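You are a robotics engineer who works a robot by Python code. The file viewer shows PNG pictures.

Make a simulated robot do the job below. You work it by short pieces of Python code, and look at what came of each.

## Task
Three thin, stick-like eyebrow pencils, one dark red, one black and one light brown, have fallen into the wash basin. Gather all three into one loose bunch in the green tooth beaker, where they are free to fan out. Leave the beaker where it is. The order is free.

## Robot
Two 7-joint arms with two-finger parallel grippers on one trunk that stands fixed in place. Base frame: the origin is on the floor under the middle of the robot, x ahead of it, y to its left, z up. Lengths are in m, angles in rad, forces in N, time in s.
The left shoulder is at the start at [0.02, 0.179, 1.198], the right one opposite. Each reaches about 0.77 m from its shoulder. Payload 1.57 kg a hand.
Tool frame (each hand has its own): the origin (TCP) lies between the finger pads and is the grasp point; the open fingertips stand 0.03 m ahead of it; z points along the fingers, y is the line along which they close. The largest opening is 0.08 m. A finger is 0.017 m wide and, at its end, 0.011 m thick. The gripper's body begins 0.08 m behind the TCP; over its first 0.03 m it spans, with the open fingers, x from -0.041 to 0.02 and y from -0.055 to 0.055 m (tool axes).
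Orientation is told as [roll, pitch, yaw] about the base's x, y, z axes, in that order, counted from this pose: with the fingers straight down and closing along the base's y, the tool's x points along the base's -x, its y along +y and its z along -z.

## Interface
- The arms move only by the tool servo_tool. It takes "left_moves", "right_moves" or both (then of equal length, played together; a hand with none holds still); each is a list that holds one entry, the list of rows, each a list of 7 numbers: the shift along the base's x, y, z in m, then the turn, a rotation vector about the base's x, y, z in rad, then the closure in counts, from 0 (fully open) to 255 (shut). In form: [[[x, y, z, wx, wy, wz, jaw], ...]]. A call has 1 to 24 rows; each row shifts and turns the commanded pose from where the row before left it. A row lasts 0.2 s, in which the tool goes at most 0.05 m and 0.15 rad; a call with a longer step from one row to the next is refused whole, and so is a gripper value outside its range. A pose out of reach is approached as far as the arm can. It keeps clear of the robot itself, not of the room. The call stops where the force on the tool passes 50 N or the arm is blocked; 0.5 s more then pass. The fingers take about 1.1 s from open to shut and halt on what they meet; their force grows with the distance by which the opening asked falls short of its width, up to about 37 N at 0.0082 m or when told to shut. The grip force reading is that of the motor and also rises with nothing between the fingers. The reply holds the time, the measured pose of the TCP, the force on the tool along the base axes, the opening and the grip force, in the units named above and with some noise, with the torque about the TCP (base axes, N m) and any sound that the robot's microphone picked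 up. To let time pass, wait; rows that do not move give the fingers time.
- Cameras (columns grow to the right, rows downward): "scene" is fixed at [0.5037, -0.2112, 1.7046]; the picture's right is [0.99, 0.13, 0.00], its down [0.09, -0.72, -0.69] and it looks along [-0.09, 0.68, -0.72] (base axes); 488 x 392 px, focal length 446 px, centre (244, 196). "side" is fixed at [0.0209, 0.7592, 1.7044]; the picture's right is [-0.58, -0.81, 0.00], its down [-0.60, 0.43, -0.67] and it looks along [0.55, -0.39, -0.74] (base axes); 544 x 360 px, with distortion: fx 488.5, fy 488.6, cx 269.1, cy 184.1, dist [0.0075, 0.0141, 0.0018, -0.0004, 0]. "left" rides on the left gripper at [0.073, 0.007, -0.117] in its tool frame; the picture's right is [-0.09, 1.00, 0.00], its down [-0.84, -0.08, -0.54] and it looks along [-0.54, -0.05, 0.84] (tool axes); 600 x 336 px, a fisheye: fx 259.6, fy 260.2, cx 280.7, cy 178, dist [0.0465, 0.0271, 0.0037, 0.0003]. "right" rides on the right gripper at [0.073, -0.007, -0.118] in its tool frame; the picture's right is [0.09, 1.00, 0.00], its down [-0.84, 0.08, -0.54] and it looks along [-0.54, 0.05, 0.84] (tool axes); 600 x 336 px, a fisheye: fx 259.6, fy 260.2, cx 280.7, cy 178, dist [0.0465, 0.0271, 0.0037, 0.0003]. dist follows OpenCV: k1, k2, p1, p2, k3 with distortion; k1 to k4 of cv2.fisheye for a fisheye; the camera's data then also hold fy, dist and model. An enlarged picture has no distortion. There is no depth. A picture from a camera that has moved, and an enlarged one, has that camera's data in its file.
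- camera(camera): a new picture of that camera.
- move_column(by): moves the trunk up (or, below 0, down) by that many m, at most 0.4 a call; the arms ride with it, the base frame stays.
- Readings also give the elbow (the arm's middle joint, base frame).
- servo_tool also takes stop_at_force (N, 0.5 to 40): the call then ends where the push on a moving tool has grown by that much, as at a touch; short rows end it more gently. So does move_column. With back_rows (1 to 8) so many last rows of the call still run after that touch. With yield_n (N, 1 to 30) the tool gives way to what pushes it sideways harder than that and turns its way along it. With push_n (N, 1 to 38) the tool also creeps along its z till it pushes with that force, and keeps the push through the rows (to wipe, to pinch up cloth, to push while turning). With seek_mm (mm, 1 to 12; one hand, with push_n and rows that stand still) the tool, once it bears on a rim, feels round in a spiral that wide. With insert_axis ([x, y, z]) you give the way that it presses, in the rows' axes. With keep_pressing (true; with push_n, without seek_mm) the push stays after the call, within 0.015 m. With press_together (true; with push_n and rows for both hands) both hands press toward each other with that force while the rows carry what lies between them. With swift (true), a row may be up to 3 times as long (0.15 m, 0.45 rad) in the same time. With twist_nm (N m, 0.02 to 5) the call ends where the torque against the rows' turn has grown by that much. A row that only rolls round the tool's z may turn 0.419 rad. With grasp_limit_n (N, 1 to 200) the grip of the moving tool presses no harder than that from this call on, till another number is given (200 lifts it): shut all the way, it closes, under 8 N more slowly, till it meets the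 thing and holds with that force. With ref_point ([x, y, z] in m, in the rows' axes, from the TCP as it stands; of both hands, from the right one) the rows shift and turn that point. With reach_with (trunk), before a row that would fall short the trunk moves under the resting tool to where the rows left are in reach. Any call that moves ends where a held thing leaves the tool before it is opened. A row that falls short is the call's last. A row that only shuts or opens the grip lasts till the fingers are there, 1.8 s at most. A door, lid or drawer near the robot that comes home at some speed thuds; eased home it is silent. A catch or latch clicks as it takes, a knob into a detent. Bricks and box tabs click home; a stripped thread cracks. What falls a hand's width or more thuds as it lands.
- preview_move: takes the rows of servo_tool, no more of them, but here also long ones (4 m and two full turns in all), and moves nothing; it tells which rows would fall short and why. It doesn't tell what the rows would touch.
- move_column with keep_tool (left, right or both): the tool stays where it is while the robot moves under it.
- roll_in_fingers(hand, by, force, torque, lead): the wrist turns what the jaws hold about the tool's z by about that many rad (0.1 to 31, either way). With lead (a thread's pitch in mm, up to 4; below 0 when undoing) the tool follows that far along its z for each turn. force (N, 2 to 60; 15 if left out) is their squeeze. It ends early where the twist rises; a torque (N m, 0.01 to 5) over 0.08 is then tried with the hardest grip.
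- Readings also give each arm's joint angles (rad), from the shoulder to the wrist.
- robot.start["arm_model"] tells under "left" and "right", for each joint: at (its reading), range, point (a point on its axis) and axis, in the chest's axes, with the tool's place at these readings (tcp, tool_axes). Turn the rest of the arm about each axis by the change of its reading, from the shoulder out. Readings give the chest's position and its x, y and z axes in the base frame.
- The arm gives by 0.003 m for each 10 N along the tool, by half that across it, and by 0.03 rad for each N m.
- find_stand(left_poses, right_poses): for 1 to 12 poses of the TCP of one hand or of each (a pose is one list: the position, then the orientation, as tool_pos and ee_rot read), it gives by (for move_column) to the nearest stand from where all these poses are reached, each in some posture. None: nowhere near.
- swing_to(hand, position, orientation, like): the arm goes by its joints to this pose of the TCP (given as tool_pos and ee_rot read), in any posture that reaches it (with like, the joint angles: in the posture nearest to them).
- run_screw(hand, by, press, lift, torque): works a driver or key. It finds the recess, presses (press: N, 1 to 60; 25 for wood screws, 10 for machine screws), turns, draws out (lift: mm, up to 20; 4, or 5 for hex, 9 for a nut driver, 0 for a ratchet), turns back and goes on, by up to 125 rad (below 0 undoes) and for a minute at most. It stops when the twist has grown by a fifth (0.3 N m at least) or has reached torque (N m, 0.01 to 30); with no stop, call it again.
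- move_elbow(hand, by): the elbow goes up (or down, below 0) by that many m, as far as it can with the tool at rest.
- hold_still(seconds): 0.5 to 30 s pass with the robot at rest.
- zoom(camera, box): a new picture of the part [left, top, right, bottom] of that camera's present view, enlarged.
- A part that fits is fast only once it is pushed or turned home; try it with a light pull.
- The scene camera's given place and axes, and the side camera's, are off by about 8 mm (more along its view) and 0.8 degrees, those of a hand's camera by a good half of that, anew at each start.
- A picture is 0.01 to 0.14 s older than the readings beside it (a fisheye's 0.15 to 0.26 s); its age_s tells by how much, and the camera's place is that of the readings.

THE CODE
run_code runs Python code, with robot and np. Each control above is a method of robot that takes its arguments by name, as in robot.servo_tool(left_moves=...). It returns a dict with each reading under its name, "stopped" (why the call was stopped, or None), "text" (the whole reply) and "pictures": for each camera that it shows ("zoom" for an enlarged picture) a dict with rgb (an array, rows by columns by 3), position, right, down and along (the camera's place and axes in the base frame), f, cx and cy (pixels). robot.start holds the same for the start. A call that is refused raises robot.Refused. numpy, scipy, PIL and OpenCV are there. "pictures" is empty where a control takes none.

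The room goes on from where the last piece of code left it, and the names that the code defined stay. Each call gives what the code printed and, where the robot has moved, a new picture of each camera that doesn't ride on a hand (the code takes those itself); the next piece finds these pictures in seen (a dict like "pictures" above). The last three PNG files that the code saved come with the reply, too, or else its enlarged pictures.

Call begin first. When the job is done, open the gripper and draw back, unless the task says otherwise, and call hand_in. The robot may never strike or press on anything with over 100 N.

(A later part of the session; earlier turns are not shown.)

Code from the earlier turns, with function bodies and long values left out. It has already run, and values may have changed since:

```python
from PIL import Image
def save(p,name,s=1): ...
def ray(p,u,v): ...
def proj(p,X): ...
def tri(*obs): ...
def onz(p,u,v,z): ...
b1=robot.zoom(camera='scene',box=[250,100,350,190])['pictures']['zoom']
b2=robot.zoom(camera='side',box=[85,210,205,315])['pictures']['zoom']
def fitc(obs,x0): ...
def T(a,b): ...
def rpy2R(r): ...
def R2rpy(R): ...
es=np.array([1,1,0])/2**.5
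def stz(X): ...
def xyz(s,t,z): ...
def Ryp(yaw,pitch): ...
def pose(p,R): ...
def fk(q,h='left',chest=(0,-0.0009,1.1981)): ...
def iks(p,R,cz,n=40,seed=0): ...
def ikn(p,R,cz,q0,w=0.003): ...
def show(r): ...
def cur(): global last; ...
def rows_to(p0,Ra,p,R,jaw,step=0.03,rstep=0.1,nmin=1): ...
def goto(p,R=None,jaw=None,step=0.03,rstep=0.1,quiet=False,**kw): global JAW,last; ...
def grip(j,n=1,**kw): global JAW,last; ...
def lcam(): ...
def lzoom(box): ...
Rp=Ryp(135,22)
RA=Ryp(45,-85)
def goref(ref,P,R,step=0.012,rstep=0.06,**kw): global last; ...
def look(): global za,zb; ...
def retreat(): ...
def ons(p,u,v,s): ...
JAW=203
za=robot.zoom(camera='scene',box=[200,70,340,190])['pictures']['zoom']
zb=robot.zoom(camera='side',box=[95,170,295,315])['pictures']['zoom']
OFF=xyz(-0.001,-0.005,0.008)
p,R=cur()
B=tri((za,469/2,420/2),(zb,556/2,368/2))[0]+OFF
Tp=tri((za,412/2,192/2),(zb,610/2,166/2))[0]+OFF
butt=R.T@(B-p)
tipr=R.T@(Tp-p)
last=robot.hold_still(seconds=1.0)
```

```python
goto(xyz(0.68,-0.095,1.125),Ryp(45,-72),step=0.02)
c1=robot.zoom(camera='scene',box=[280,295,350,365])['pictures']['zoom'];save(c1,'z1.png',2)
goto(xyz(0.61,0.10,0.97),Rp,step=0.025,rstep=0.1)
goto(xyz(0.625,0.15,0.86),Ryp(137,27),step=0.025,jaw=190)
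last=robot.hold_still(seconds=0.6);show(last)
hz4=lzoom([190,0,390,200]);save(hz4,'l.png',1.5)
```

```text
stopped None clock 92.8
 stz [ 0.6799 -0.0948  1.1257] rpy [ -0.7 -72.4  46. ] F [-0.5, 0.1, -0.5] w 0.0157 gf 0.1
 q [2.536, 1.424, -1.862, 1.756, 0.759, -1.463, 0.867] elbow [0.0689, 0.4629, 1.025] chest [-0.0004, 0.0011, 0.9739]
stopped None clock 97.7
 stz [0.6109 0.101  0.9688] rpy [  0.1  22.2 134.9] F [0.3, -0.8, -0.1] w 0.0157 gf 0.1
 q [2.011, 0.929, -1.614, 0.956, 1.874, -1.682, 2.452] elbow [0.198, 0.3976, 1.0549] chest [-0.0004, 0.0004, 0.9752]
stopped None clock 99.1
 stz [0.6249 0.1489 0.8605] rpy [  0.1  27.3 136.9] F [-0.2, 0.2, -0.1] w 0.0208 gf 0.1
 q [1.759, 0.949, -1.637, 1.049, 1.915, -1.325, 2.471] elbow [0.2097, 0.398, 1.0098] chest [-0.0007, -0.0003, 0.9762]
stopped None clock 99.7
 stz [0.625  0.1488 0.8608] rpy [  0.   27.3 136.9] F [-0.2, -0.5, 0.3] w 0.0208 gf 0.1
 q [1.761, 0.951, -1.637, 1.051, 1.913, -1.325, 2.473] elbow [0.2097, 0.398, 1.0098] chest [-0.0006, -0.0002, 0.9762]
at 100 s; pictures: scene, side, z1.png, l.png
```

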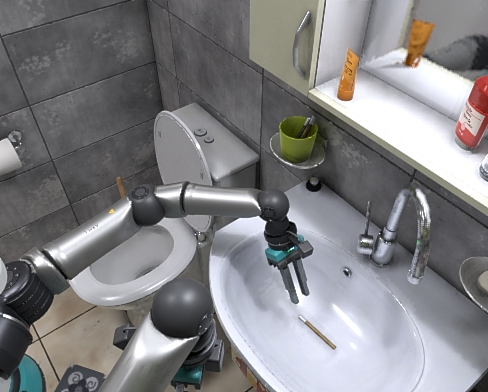

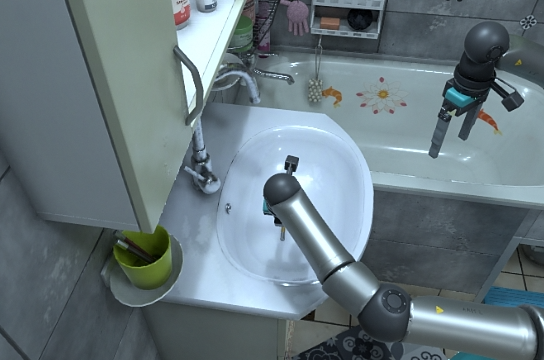

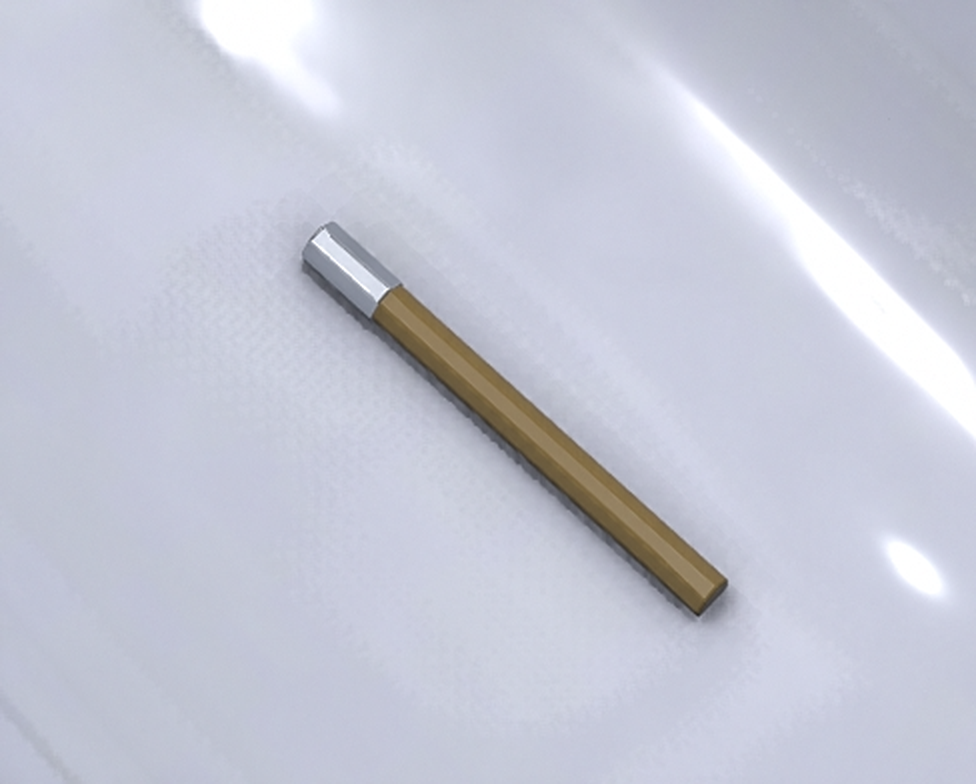

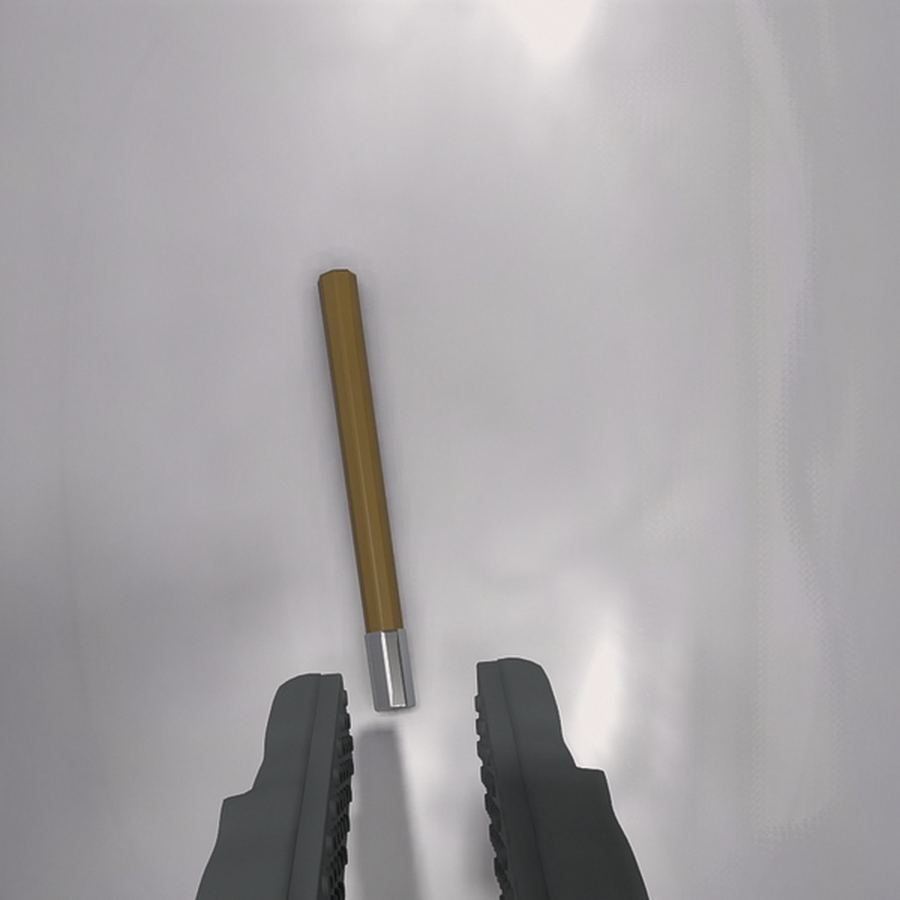

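```python
zz=0.742
A=onz(hz4,394/1.5,708/1.5,zz);Fe=onz(hz4,384/1.5,631/1.5,zz);Bt=onz(hz4,337/1.5,278/1.5,zz)
print(stz(A),stz(Fe),stz(Bt),np.linalg.norm(A-Bt))
d=(Bt-A)/np.linalg.norm(Bt-A);yawb=np.degrees(np.arctan2(d[1],d[0]))+180;print(yawb)
G=Fe+d*0.013+0.0014*es
for tilt in (22,25,28):
    Rb=Ryp(yawb,tilt);P=G-Rb@np.array([0,0,0.026])+[0,0,-0.002]
    p,R=cur();print(tilt,stz(P),robot.preview_move(left_moves=[rows_to(p,R,P,Rb,190)])['text'])
    print(ikn(P,Rb,0.976,np.array(last['left_joint angles'])))
```

```text
[0.6313 0.1647 0.742 ] [0.633  0.1847 0.742 ] [0.6405 0.2729 0.742 ] 0.10865041464526799
139.82449361259114
22 [0.6347 0.1879 0.7641] every row is in reach
(array([ 1.5817,  0.7514, -1.681 ,  0.822 ,  1.8874, -1.1963,  2.4541]), np.float64(4.366614491059908e-05))
25 [0.6346 0.1867 0.7636] every row is in reach
(array([ 1.5676,  0.7983, -1.6653,  0.8804,  1.9041, -1.1467,  2.4514]), np.float64(2.765088875021245e-05))
28 [0.6344 0.1855 0.763 ] every row is in reach
(array([ 1.5504,  0.841 , -1.6489,  0.9305,  1.924 , -1.0975,  2.4418]), np.float64(1.8915464458773495e-05))
at 100 s; pictures: scene, side
```

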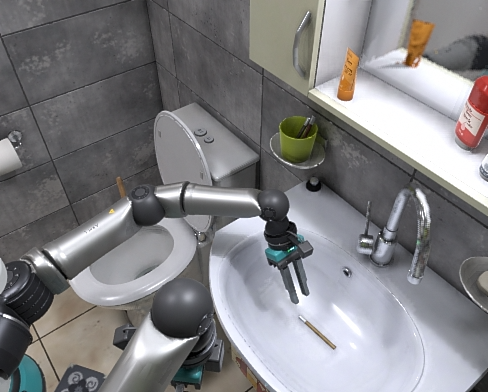

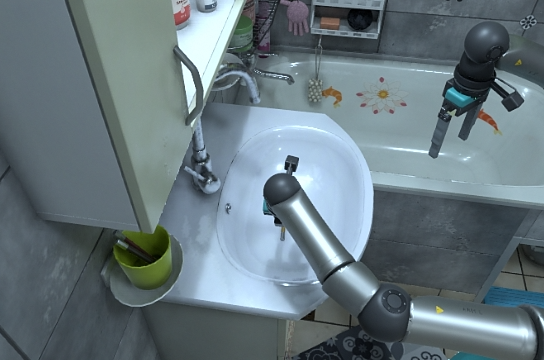

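```python
Rb=Ryp(yawb,22);P=xyz(0.6348,0.1895,0.792)
goto(P+[0,0,0.02],Rb,step=0.015,jaw=194,quiet=True)
goto(P,Rb,step=0.008)
last=robot.hold_still(seconds=0.6);show(last)
hz4=lzoom([200,30,370,200]);save(hz4,'l.png',1.5)
zs=robot.zoom(camera='scene',box=[275,285,350,360])['pictures']['zoom'];save(zs,'z1.png',2)
```

```text
stopped None clock 102.1
 stz [0.6341 0.1903 0.7922] rpy [ -0.2  21.9 140. ] F [-0.1, 0.3, 0.2] w 0.0197 gf 0.0
 q [1.628, 0.752, -1.655, 0.834, 1.861, -1.255, 2.487] elbow [0.2525, 0.3564, 0.9871] chest [-0.0006, -0.0002, 0.9762]
stopped None clock 102.7
 stz [0.6341 0.1903 0.7925] rpy [ -0.2  21.9 140. ] F [-0.9, 0.4, -0.8] w 0.0197 gf 0.1
 q [1.63, 0.752, -1.655, 0.834, 1.861, -1.255, 2.487] elbow [0.2525, 0.3564, 0.9871] chest [-0.0006, -0.0002, 0.9762]
at 103 s; pictures: scene, side, l.png, z1.png
```

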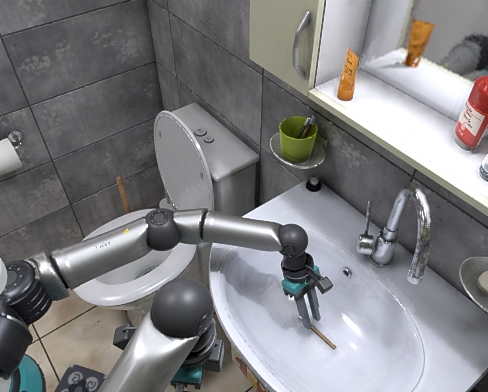

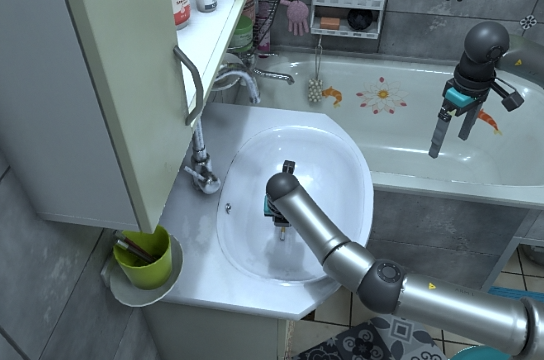

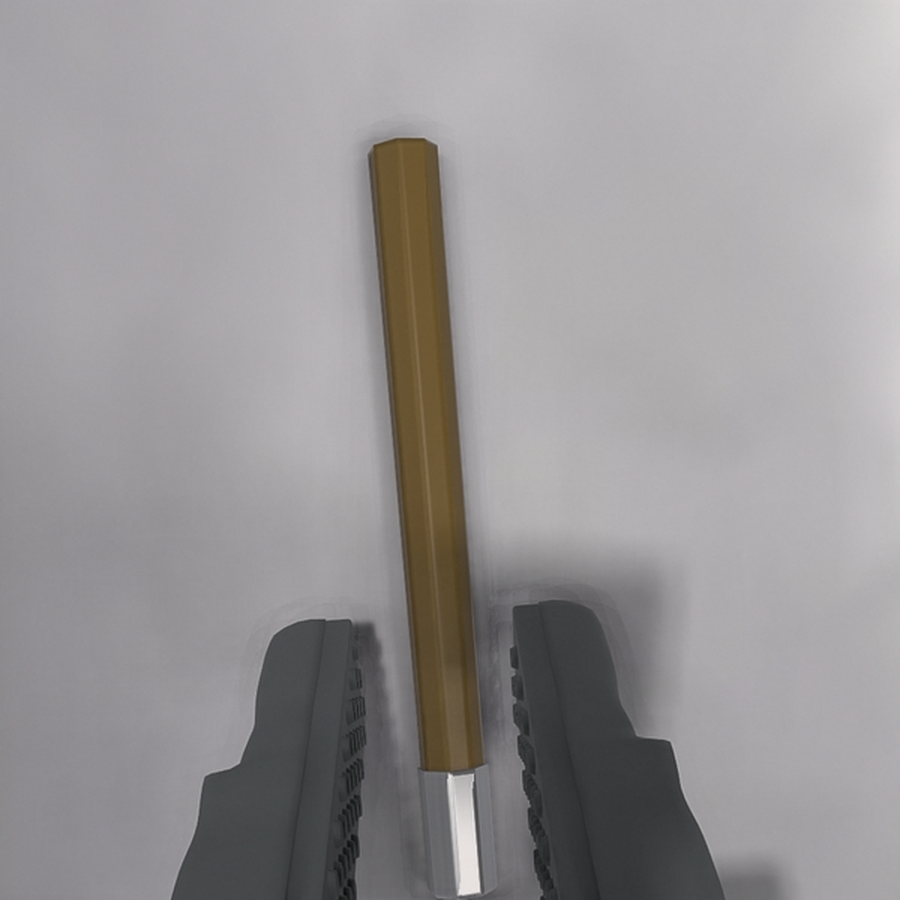

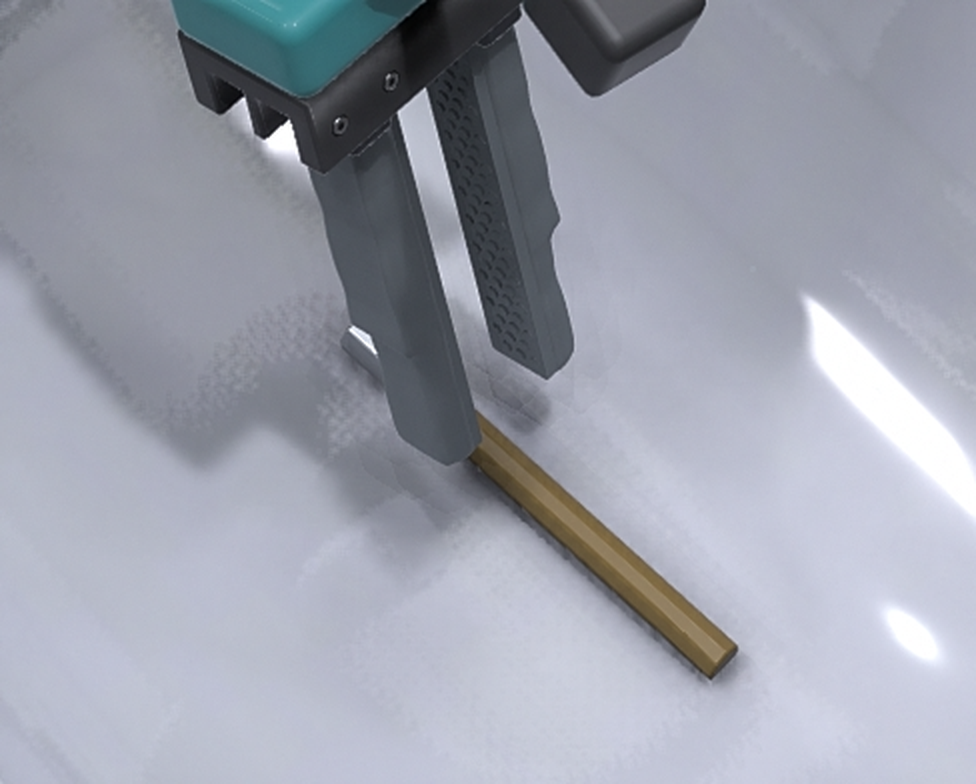

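```python
last=robot.servo_tool(left_moves=[[[0,0,-0.0015,0,0,0,JAW]]*22],stop_at_force=3);show(last)
last=robot.hold_still(seconds=0.6);show(last)
hz5=lzoom([200,30,370,200]);save(hz5,'l.png',1.5)
zs=robot.zoom(camera='scene',box=[275,285,350,360])['pictures']['zoom'];save(zs,'z1.png',2)
```

```text
stopped stopped in row 17 (left hand): the force on the tool changed by as much as was asked; the commanded pose now lies on the row's line, as far along as the tool got clock 106.6
 stz [0.6346 0.1903 0.7716] rpy [ -0.2  21.9 140. ] F [-0.7, 0.2, 0.1] w 0.0197 gf 0.0
 q [1.583, 0.752, -1.646, 0.833, 1.854, -1.216, 2.478] elbow [0.2532, 0.3561, 0.9777] chest [-0.0006, -0.0002, 0.9762]
stopped None clock 107.2
 stz [0.6346 0.1905 0.7716] rpy [ -0.2  21.9 140. ] F [0.4, 0.4, 0.2] w 0.0197 gf 0.0
 q [1.583, 0.752, -1.646, 0.834, 1.854, -1.216, 2.478] elbow [0.2532, 0.3561, 0.9777] chest [-0.0006, -0.0002, 0.9762]
at 107 s; pictures: scene, side, l.png, z1.png
```

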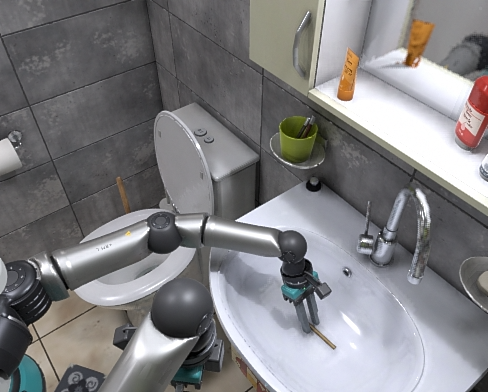

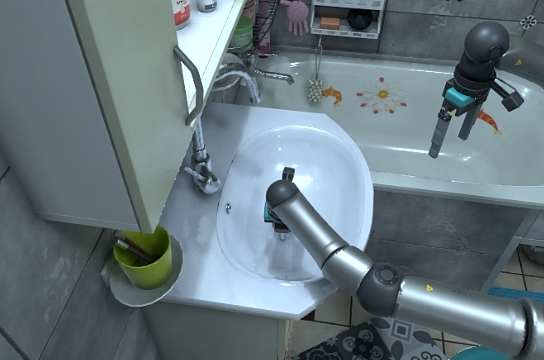

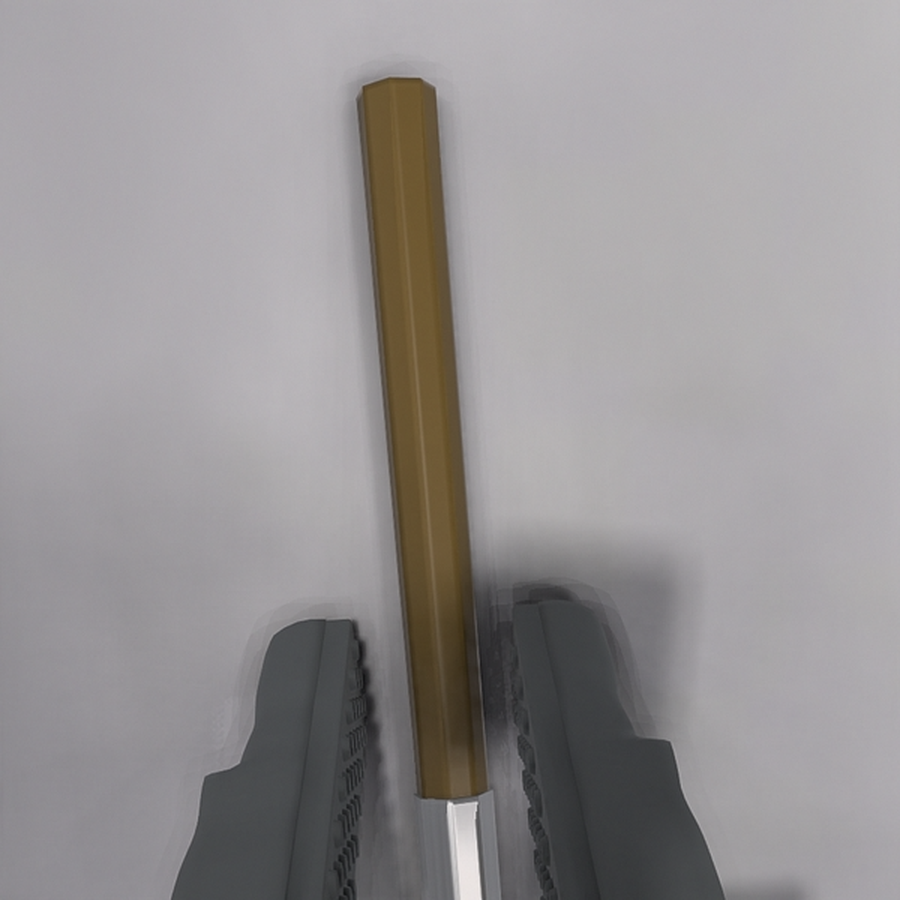

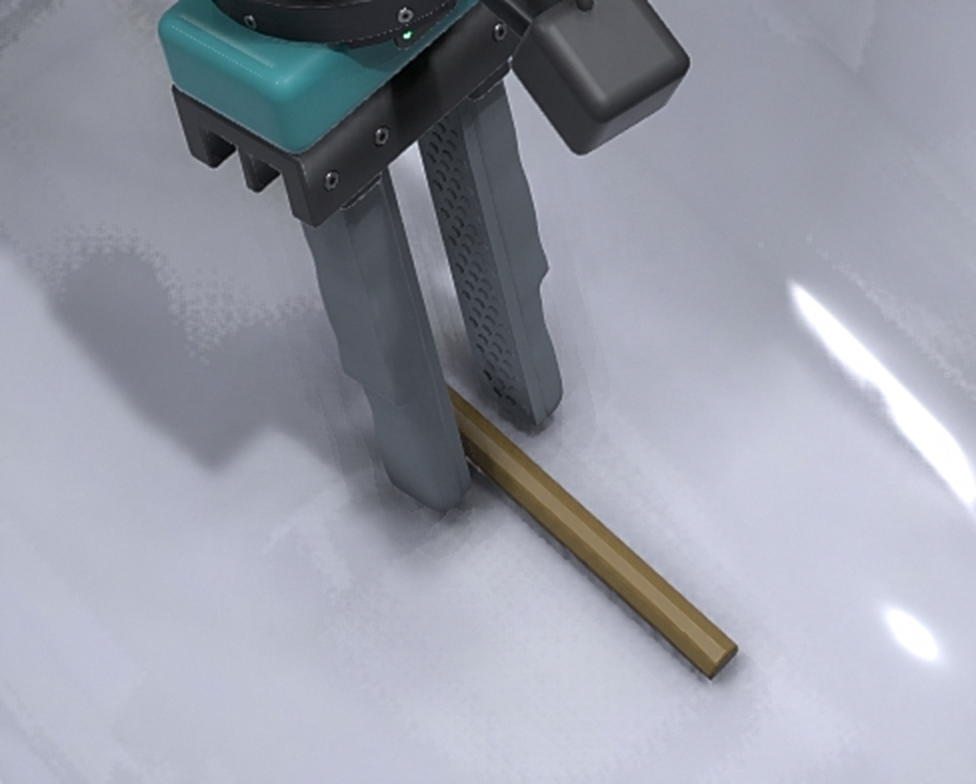

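```python
pg,Rg=cur()
grip(255,grasp_limit_n=15)
last=robot.hold_still(seconds=0.5);show(last)
p,R=cur();goto(p+[0,0,0.03],Rb,step=0.006)
last=robot.hold_still(seconds=0.6);show(last)
hz6=lzoom([200,30,370,200]);save(hz6,'z2.png',1.5)
zs=robot.zoom(camera='scene',box=[275,285,350,360])['pictures']['zoom'];save(zs,'z1.png',2)
```

```text
stopped None clock 108.1
 stz [0.6347 0.1905 0.7717] rpy [ -0.2  21.9 139.6] F [-1.0, -0.4, -0.5] w 0.0087 gf 22.5
 q [1.583, 0.75, -1.644, 0.827, 1.855, -1.22, 2.468] elbow [0.2526, 0.3533, 0.9771] chest [-0.0006, -0.0002, 0.9762]
stopped None clock 108.6
 stz [0.6347 0.1904 0.7717] rpy [ -0.2  21.9 139.7] F [0.5, 1.0, 0.1] w 0.0087 gf 22.9
 q [1.583, 0.75, -1.644, 0.829, 1.855, -1.22, 2.468] elbow [0.2526, 0.3533, 0.9771] chest [-0.0006, -0.0002, 0.9762]
stopped None clock 110.3
 stz [0.6343 0.1903 0.8014] rpy [  0.4  22.  139.8] F [-0.9, 0.0, -0.3] w 0.0087 gf 22.6
 q [1.634, 0.744, -1.625, 0.812, 1.85, -1.292, 2.475] elbow [0.2539, 0.3541, 0.9879] chest [-0.0007, -0.0002, 0.9762]
stopped None clock 110.9
 stz [0.6347 0.1901 0.8013] rpy [  0.2  22.1 139.7] F [-0.3, -0.8, 0.2] w 0.0087 gf 22.4
 q [1.634, 0.744, -1.625, 0.812, 1.85, -1.29, 2.475] elbow [0.2533, 0.3525, 0.989] chest [-0.0006, -0.0002, 0.9762]
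at 111 s; pictures: scene, side, z2.png, z1.png
```

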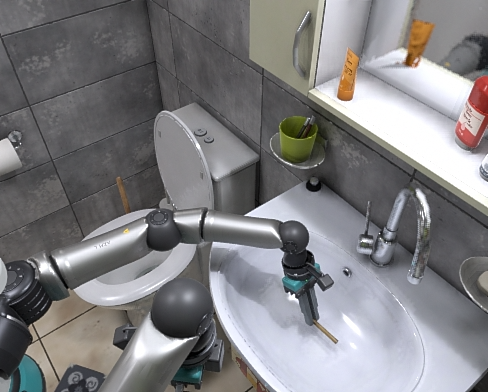

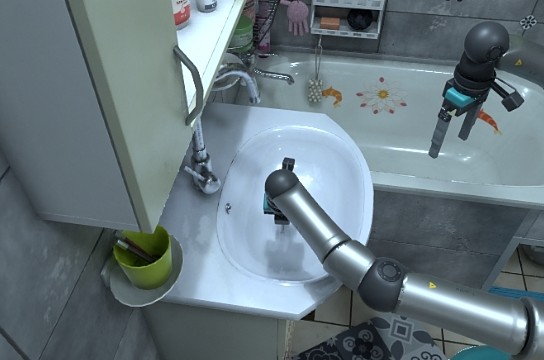

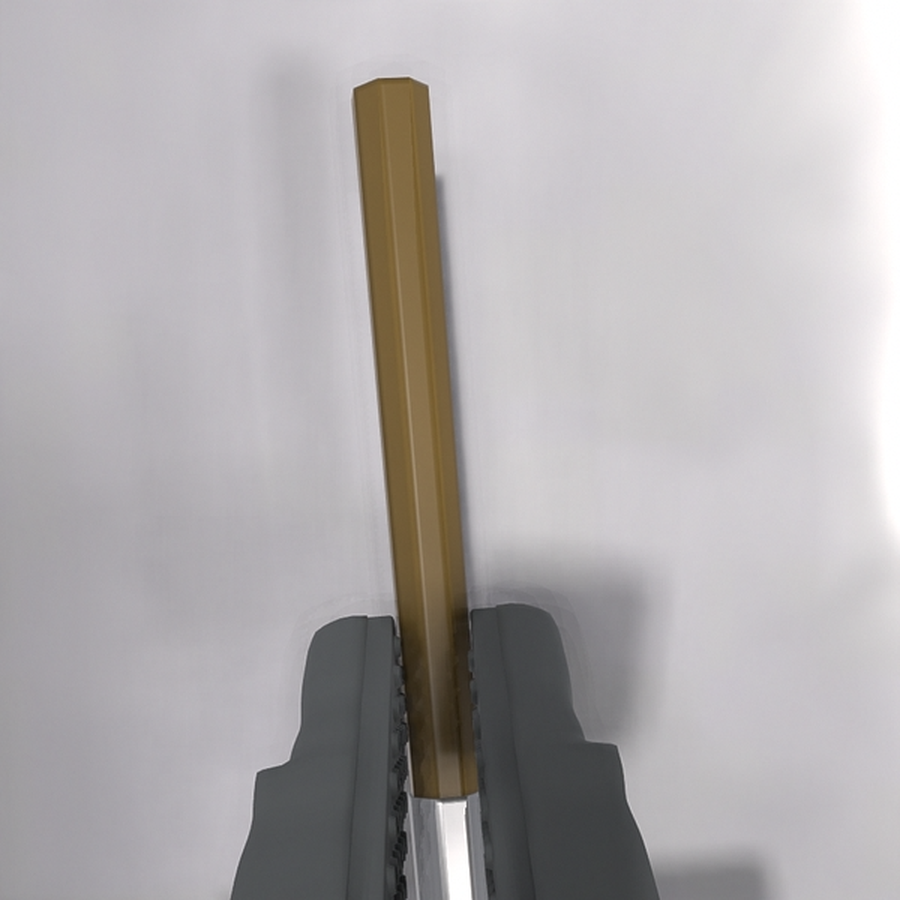

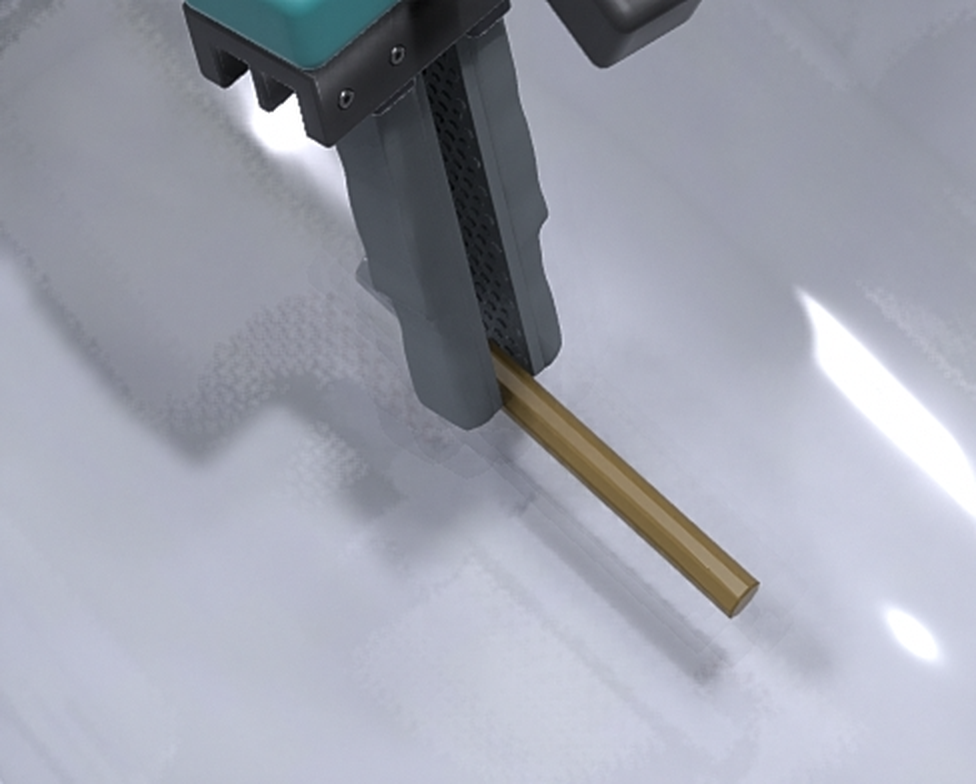

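```python
goto(xyz(0.625,0.16,0.87),Rp,step=0.015,rstep=0.05,quiet=True)
goto(xyz(0.61,0.10,0.97),Rp,step=0.02)
goto(xyz(0.68,-0.11,1.135),RA,step=0.025,rstep=0.1)
last=robot.hold_still(seconds=0.6);show(last)
za=robot.zoom(camera='scene',box=[200,70,340,190])['pictures']['zoom'];save(za,'z1.png',2)
zb=robot.zoom(camera='side',box=[95,170,295,315])['pictures']['zoom'];save(zb,'z2.png',2)
```

```text
stopped None clock 113.9
 stz [0.6098 0.0991 0.9688] rpy [  0.2  22.2 134.9] F [-0.7, -0.8, 0.6] w 0.0087 gf 22.0
 q [1.998, 0.929, -1.587, 0.953, 1.857, -1.693, 2.454] elbow [0.1996, 0.3947, 1.0548] chest [0.0001, -0.0007, 0.9733]
stopped None clock 119.0
 stz [ 0.681  -0.1085  1.1352] rpy [  4.3 -85.5  40.7] F [-1.2, -0.4, -1.0] w 0.0087 gf 22.6
 q [2.524, 1.562, -1.881, 1.888, 0.531, -1.302, 0.906] elbow [0.0434, 0.4723, 0.9941] chest [0.0005, 0.0003, 0.9755]
stopped None clock 119.6
 stz [ 0.6811 -0.109   1.1348] rpy [  2.5 -85.5  42.7] F [-0.2, 0.1, -1.0] w 0.0087 gf 22.2
 q [2.524, 1.562, -1.881, 1.888, 0.531, -1.304, 0.909] elbow [0.0434, 0.4723, 0.9941] chest [0.0004, 0.0004, 0.9755]
at 120 s; pictures: scene, side, z1.png, z2.png
```

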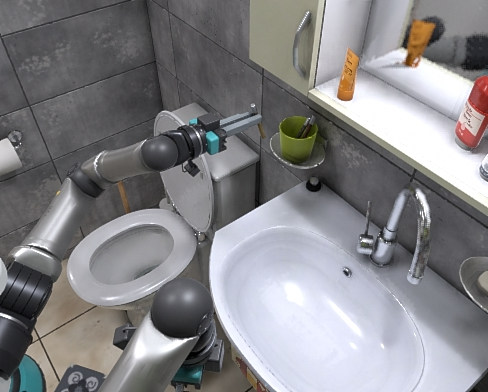

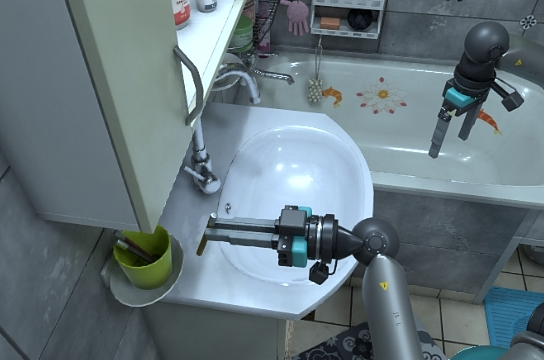

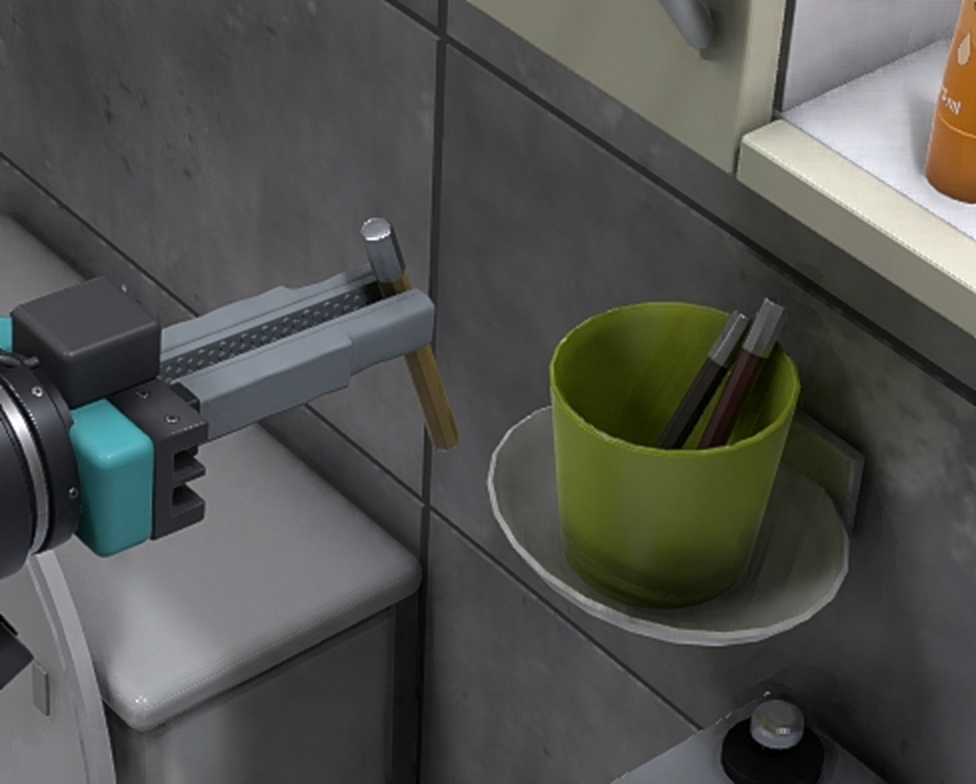

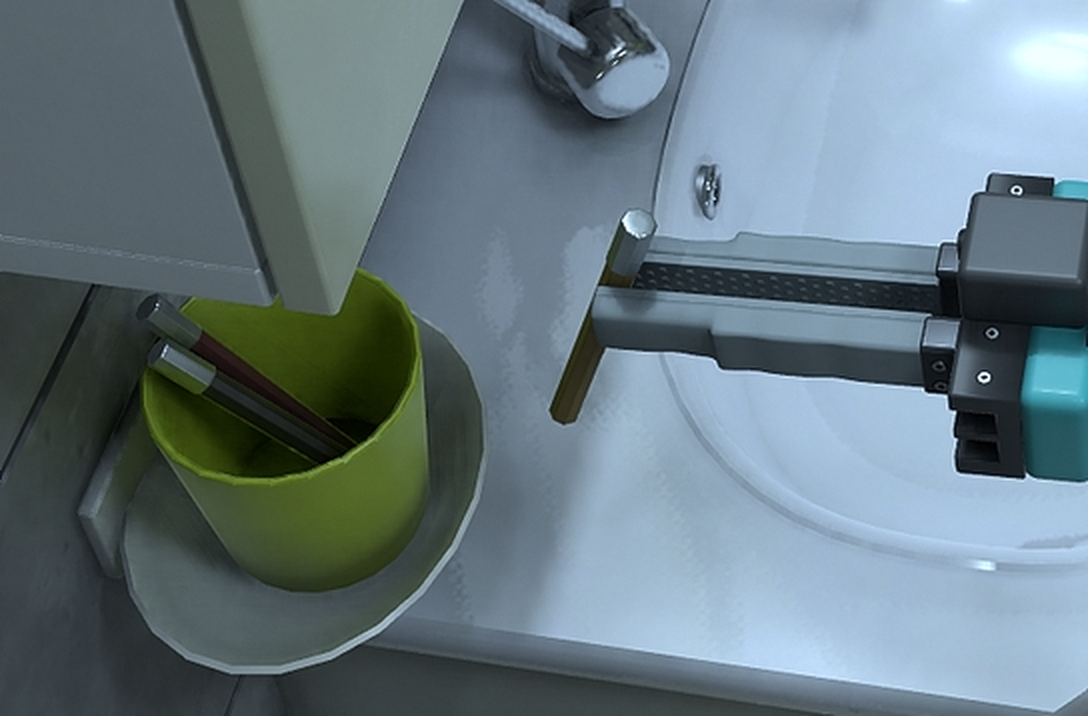

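```python
p,R=cur()
B=tri((za,446/2,442/2),(zb,563/2,413/2))[0]+OFF;Tp=tri((za,376/2,229/2),(zb,638/2,224/2))[0]+OFF
butt=R.T@(B-p);tipr=R.T@(Tp-p);print(butt,tipr,np.linalg.norm(B-Tp))
goref(butt,xyz(0.745,-0.113,1.070),RA)
goref(butt,xyz(0.822,-0.114,1.068),RA)
goref(butt,xyz(0.822,-0.115,1.022),Ryp(47,-78),step=0.008,stop_at_force=4)
goref(butt,xyz(0.820,-0.115,0.992),Ryp(48,-58),step=0.005,rstep=0.04,stop_at_force=3)
look()
```

```text
[0.0676 0.0008 0.0563] [-0.0332  0.0011  0.0147] 0.10904542602180173
stopped None clock 120.3
 stz [ 0.695  -0.1136  1.141 ] rpy [ -2.6 -85.1  47.6] F [-0.2, 0.2, 0.4] w 0.0087 gf 22.3
 q [2.515, 1.529, -1.876, 1.808, 0.55, -1.262, 0.895] elbow [0.0505, 0.4702, 1.0029] chest [0.0004, 0.0005, 0.9755]
 ref [ 0.7453 -0.1142  1.0688]
stopped None clock 122.1
 stz [ 0.7717 -0.1124  1.1415] rpy [  1.3 -84.7  43.4] F [-0.2, 0.3, 0.2] w 0.0087 gf 22.4
 q [2.482, 1.37, -1.998, 1.422, 0.606, -0.977, 0.887] elbow [0.0782, 0.4588, 1.0296] chest [0.0005, 0.0004, 0.975]
 ref [ 0.8214 -0.113   1.069 ]
stopped None clock 124.2
 stz [ 0.7796 -0.1126  1.0984] rpy [  0.9 -78.2  46.2] F [0.0, -0.4, -0.1] w 0.0087 gf 22.4
 q [2.409, 1.354, -2.002, 1.391, 0.653, -1.028, 0.915] elbow [0.0871, 0.454, 1.0294] chest [0.0004, 0.0004, 0.975]
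 ref [ 0.8208 -0.1152  1.0207]
stopped None clock 126.5
 stz [ 0.8102 -0.1143  1.0814] rpy [ -0.6 -57.9  48.6] F [0.1, 0.9, -1.0] w 0.0087 gf 23.2
 q [2.3, 1.056, -1.941, 0.801, 1.129, -1.117, 0.538] elbow [0.1511, 0.4179, 1.0785] chest [0.0004, 0.0004, 0.975]
 ref [ 0.8219 -0.1152  0.9942]
at 127 s; pictures: scene, side, z1.png, z2.png
```

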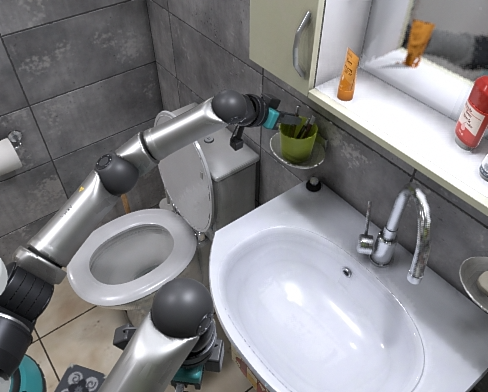

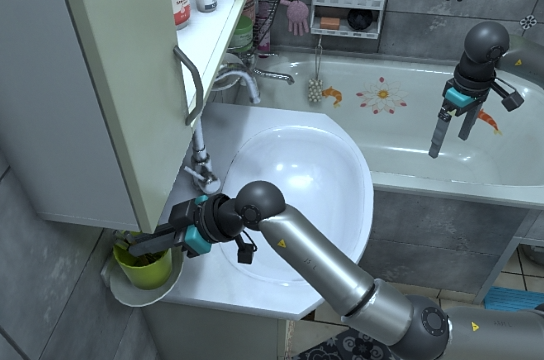

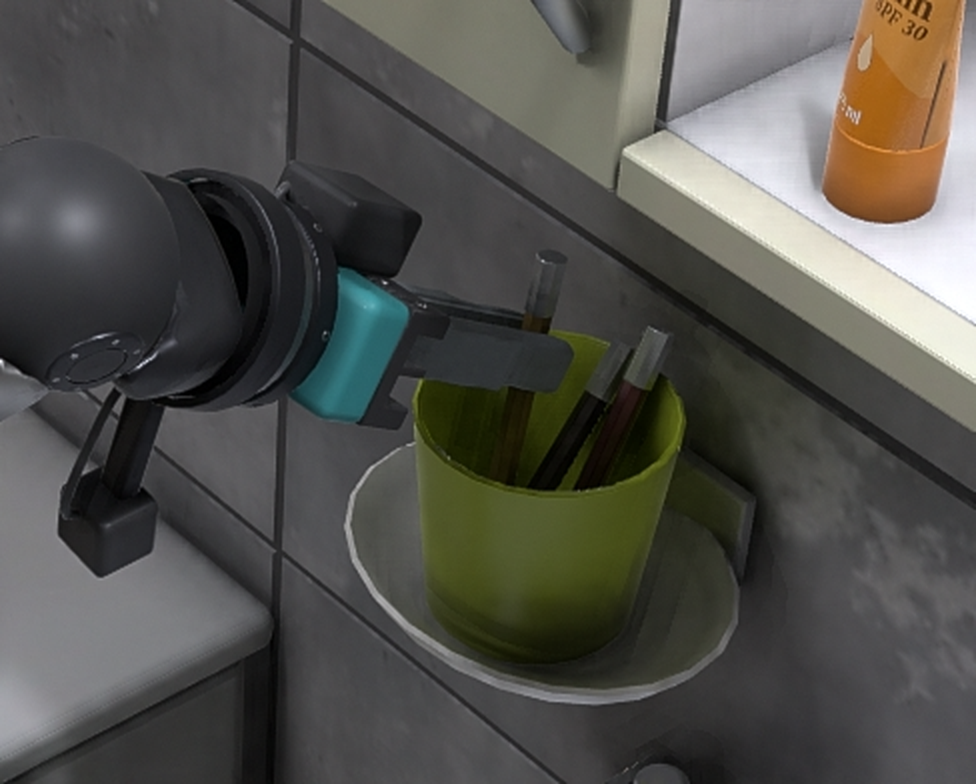

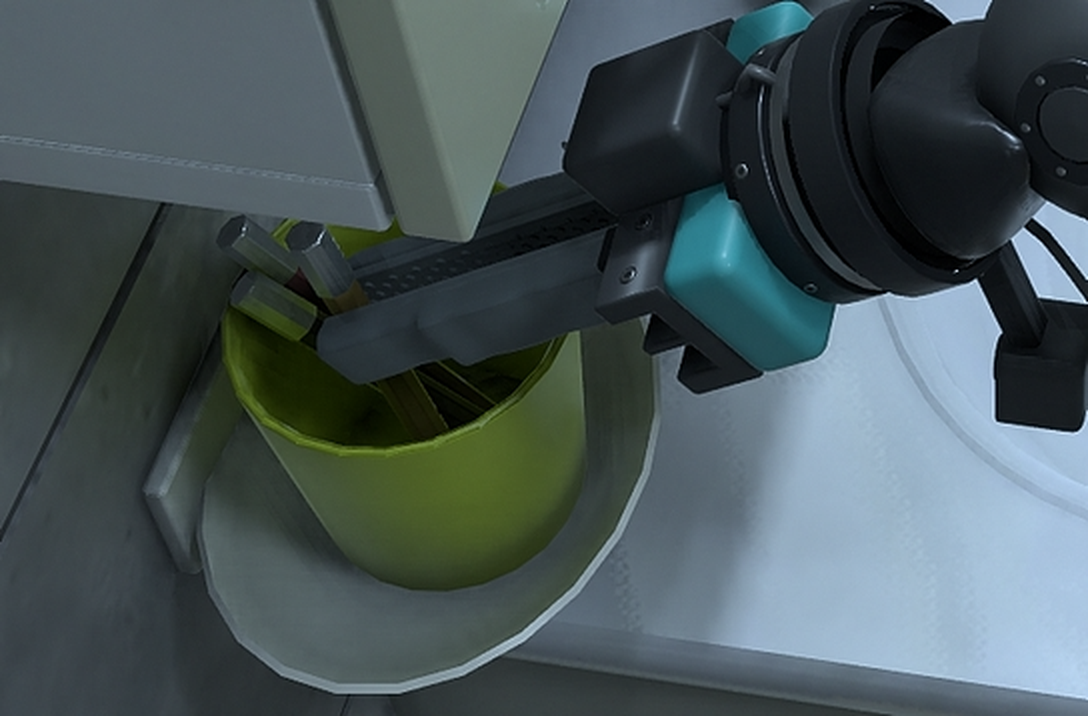

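```python
goref(butt,xyz(0.820,-0.115,0.980),Ryp(48,-57),step=0.002,stop_at_force=2.5)
grip(204,n=4)
last=robot.hold_still(seconds=1.0);show(last)
goto(xyz(0.775,-0.112,1.093),Ryp(47,-59),step=0.008)
look()
```

```text
stopped None clock 128.6
 stz [ 0.8086 -0.1119  1.0658] rpy [  0.6 -57.3  47.5] F [0.3, 0.1, 0.1] w 0.0087 gf 22.7
 q [2.309, 1.086, -1.997, 0.862, 1.131, -1.108, 0.583] elbow [0.1435, 0.4258, 1.0724] chest [0.0, -0.0005, 0.9766]
 ref [ 0.8194 -0.1138  0.9785]
stopped None clock 129.8
 stz [ 0.8096 -0.1126  1.0663] rpy [  0.6 -57.2  47.5] F [0.0, -0.3, 0.1] w 0.0153 gf 0.0
 q [2.307, 1.086, -1.997, 0.864, 1.131, -1.108, 0.583] elbow [0.1435, 0.4258, 1.0724] chest [0.0001, -0.0004, 0.9763]
stopped None clock 130.8
 stz [ 0.8096 -0.1126  1.0664] rpy [  0.6 -57.3  47.5] F [0.1, -0.9, -0.3] w 0.0153 gf 0.1
 q [2.307, 1.086, -1.997, 0.864, 1.131, -1.108, 0.583] elbow [0.1435, 0.4258, 1.0724] chest [0.0001, -0.0004, 0.9763]
stopped None clock 132.4
 stz [ 0.7746 -0.1118  1.0927] rpy [ -0.5 -58.9  47.7] F [0.3, -0.3, 0.2] w 0.0153 gf 0.1
 q [2.431, 1.183, -1.974, 1.103, 1.038, -1.236, 0.649] elbow [0.1154, 0.44, 1.0718] chest [0.0002, -0.0005, 0.9763]
at 132 s; pictures: scene, side, z1.png, z2.png
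```

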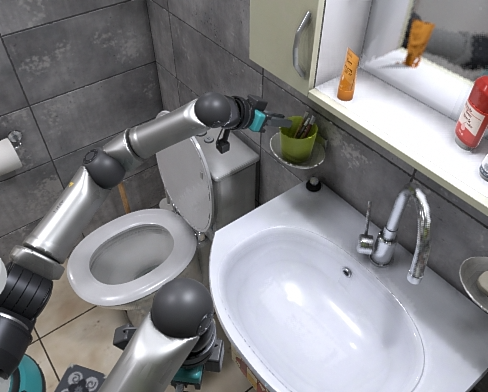

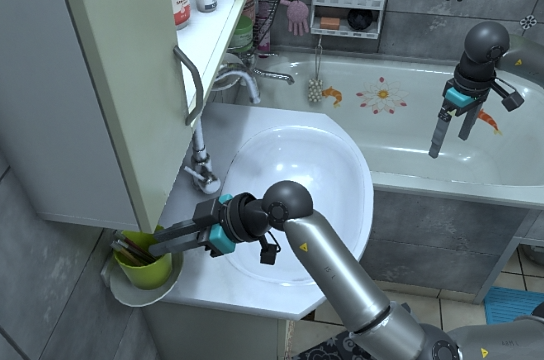

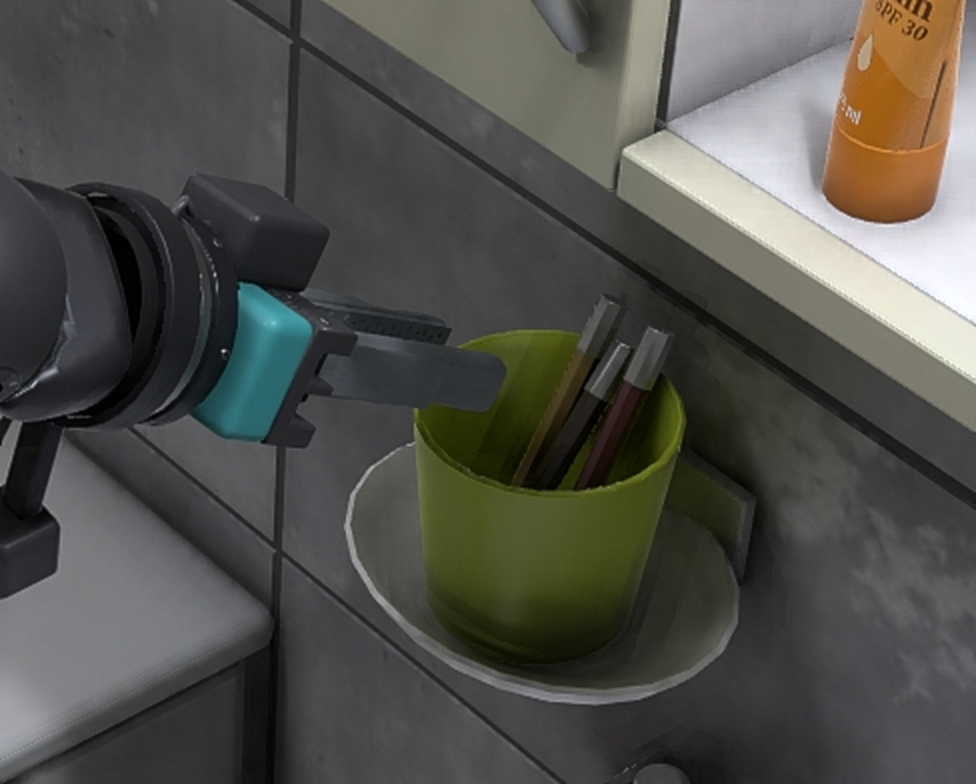

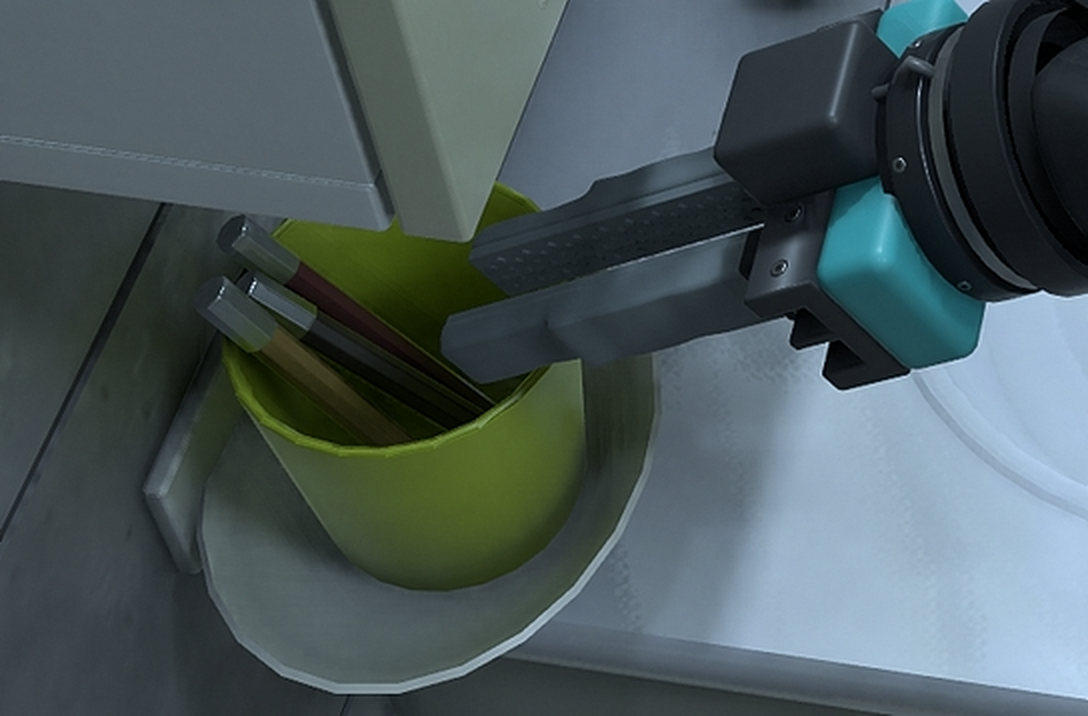

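```python
goto(xyz(0.68,-0.09,1.12),Ryp(45,-60),step=0.02,quiet=True)
goto(xyz(0.58,-0.03,1.10),Ryp(45,-45),step=0.02,jaw=0)
last=robot.hold_still(seconds=5);show(last)
f1=robot.zoom(camera='scene',box=[250,100,350,190])['pictures']['zoom']
f2=robot.zoom(camera='side',box=[85,210,205,315])['pictures']['zoom']
Image.fromarray(np.hstack([b1['rgb'],f1['rgb']]).astype(np.uint8)).resize((1464,588),Image.LANCZOS).save('z1.png')
Image.fromarray(np.hstack([b2['rgb'],f2['rgb']]).astype(np.uint8)).resize((1632,537),Image.LANCZOS).save('z2.png')
```

```text
stopped None clock 135.8
 stz [ 0.5795 -0.0311  1.1007] rpy [ -0.1 -45.   45. ] F [0.7, -0.4, -0.5] w 0.0798 gf 0.0
 q [2.641, 1.169, -1.908, 1.717, 1.283, -1.874, 1.051] elbow [0.0946, 0.4379, 1.0905] chest [0.0003, 0.0, 0.9734]
stopped None clock 140.8
 stz [ 0.579  -0.0309  1.1007] rpy [  0.1 -45.   44.9] F [-0.6, 0.4, -0.5] w 0.0798 gf 0.2
 q [2.641, 1.169, -1.908, 1.717, 1.283, -1.874, 1.051] elbow [0.0946, 0.4379, 1.0905] chest [0.0003, -0.0002, 0.9734]
at 141 s; pictures: scene, side, z1.png, z2.png
```

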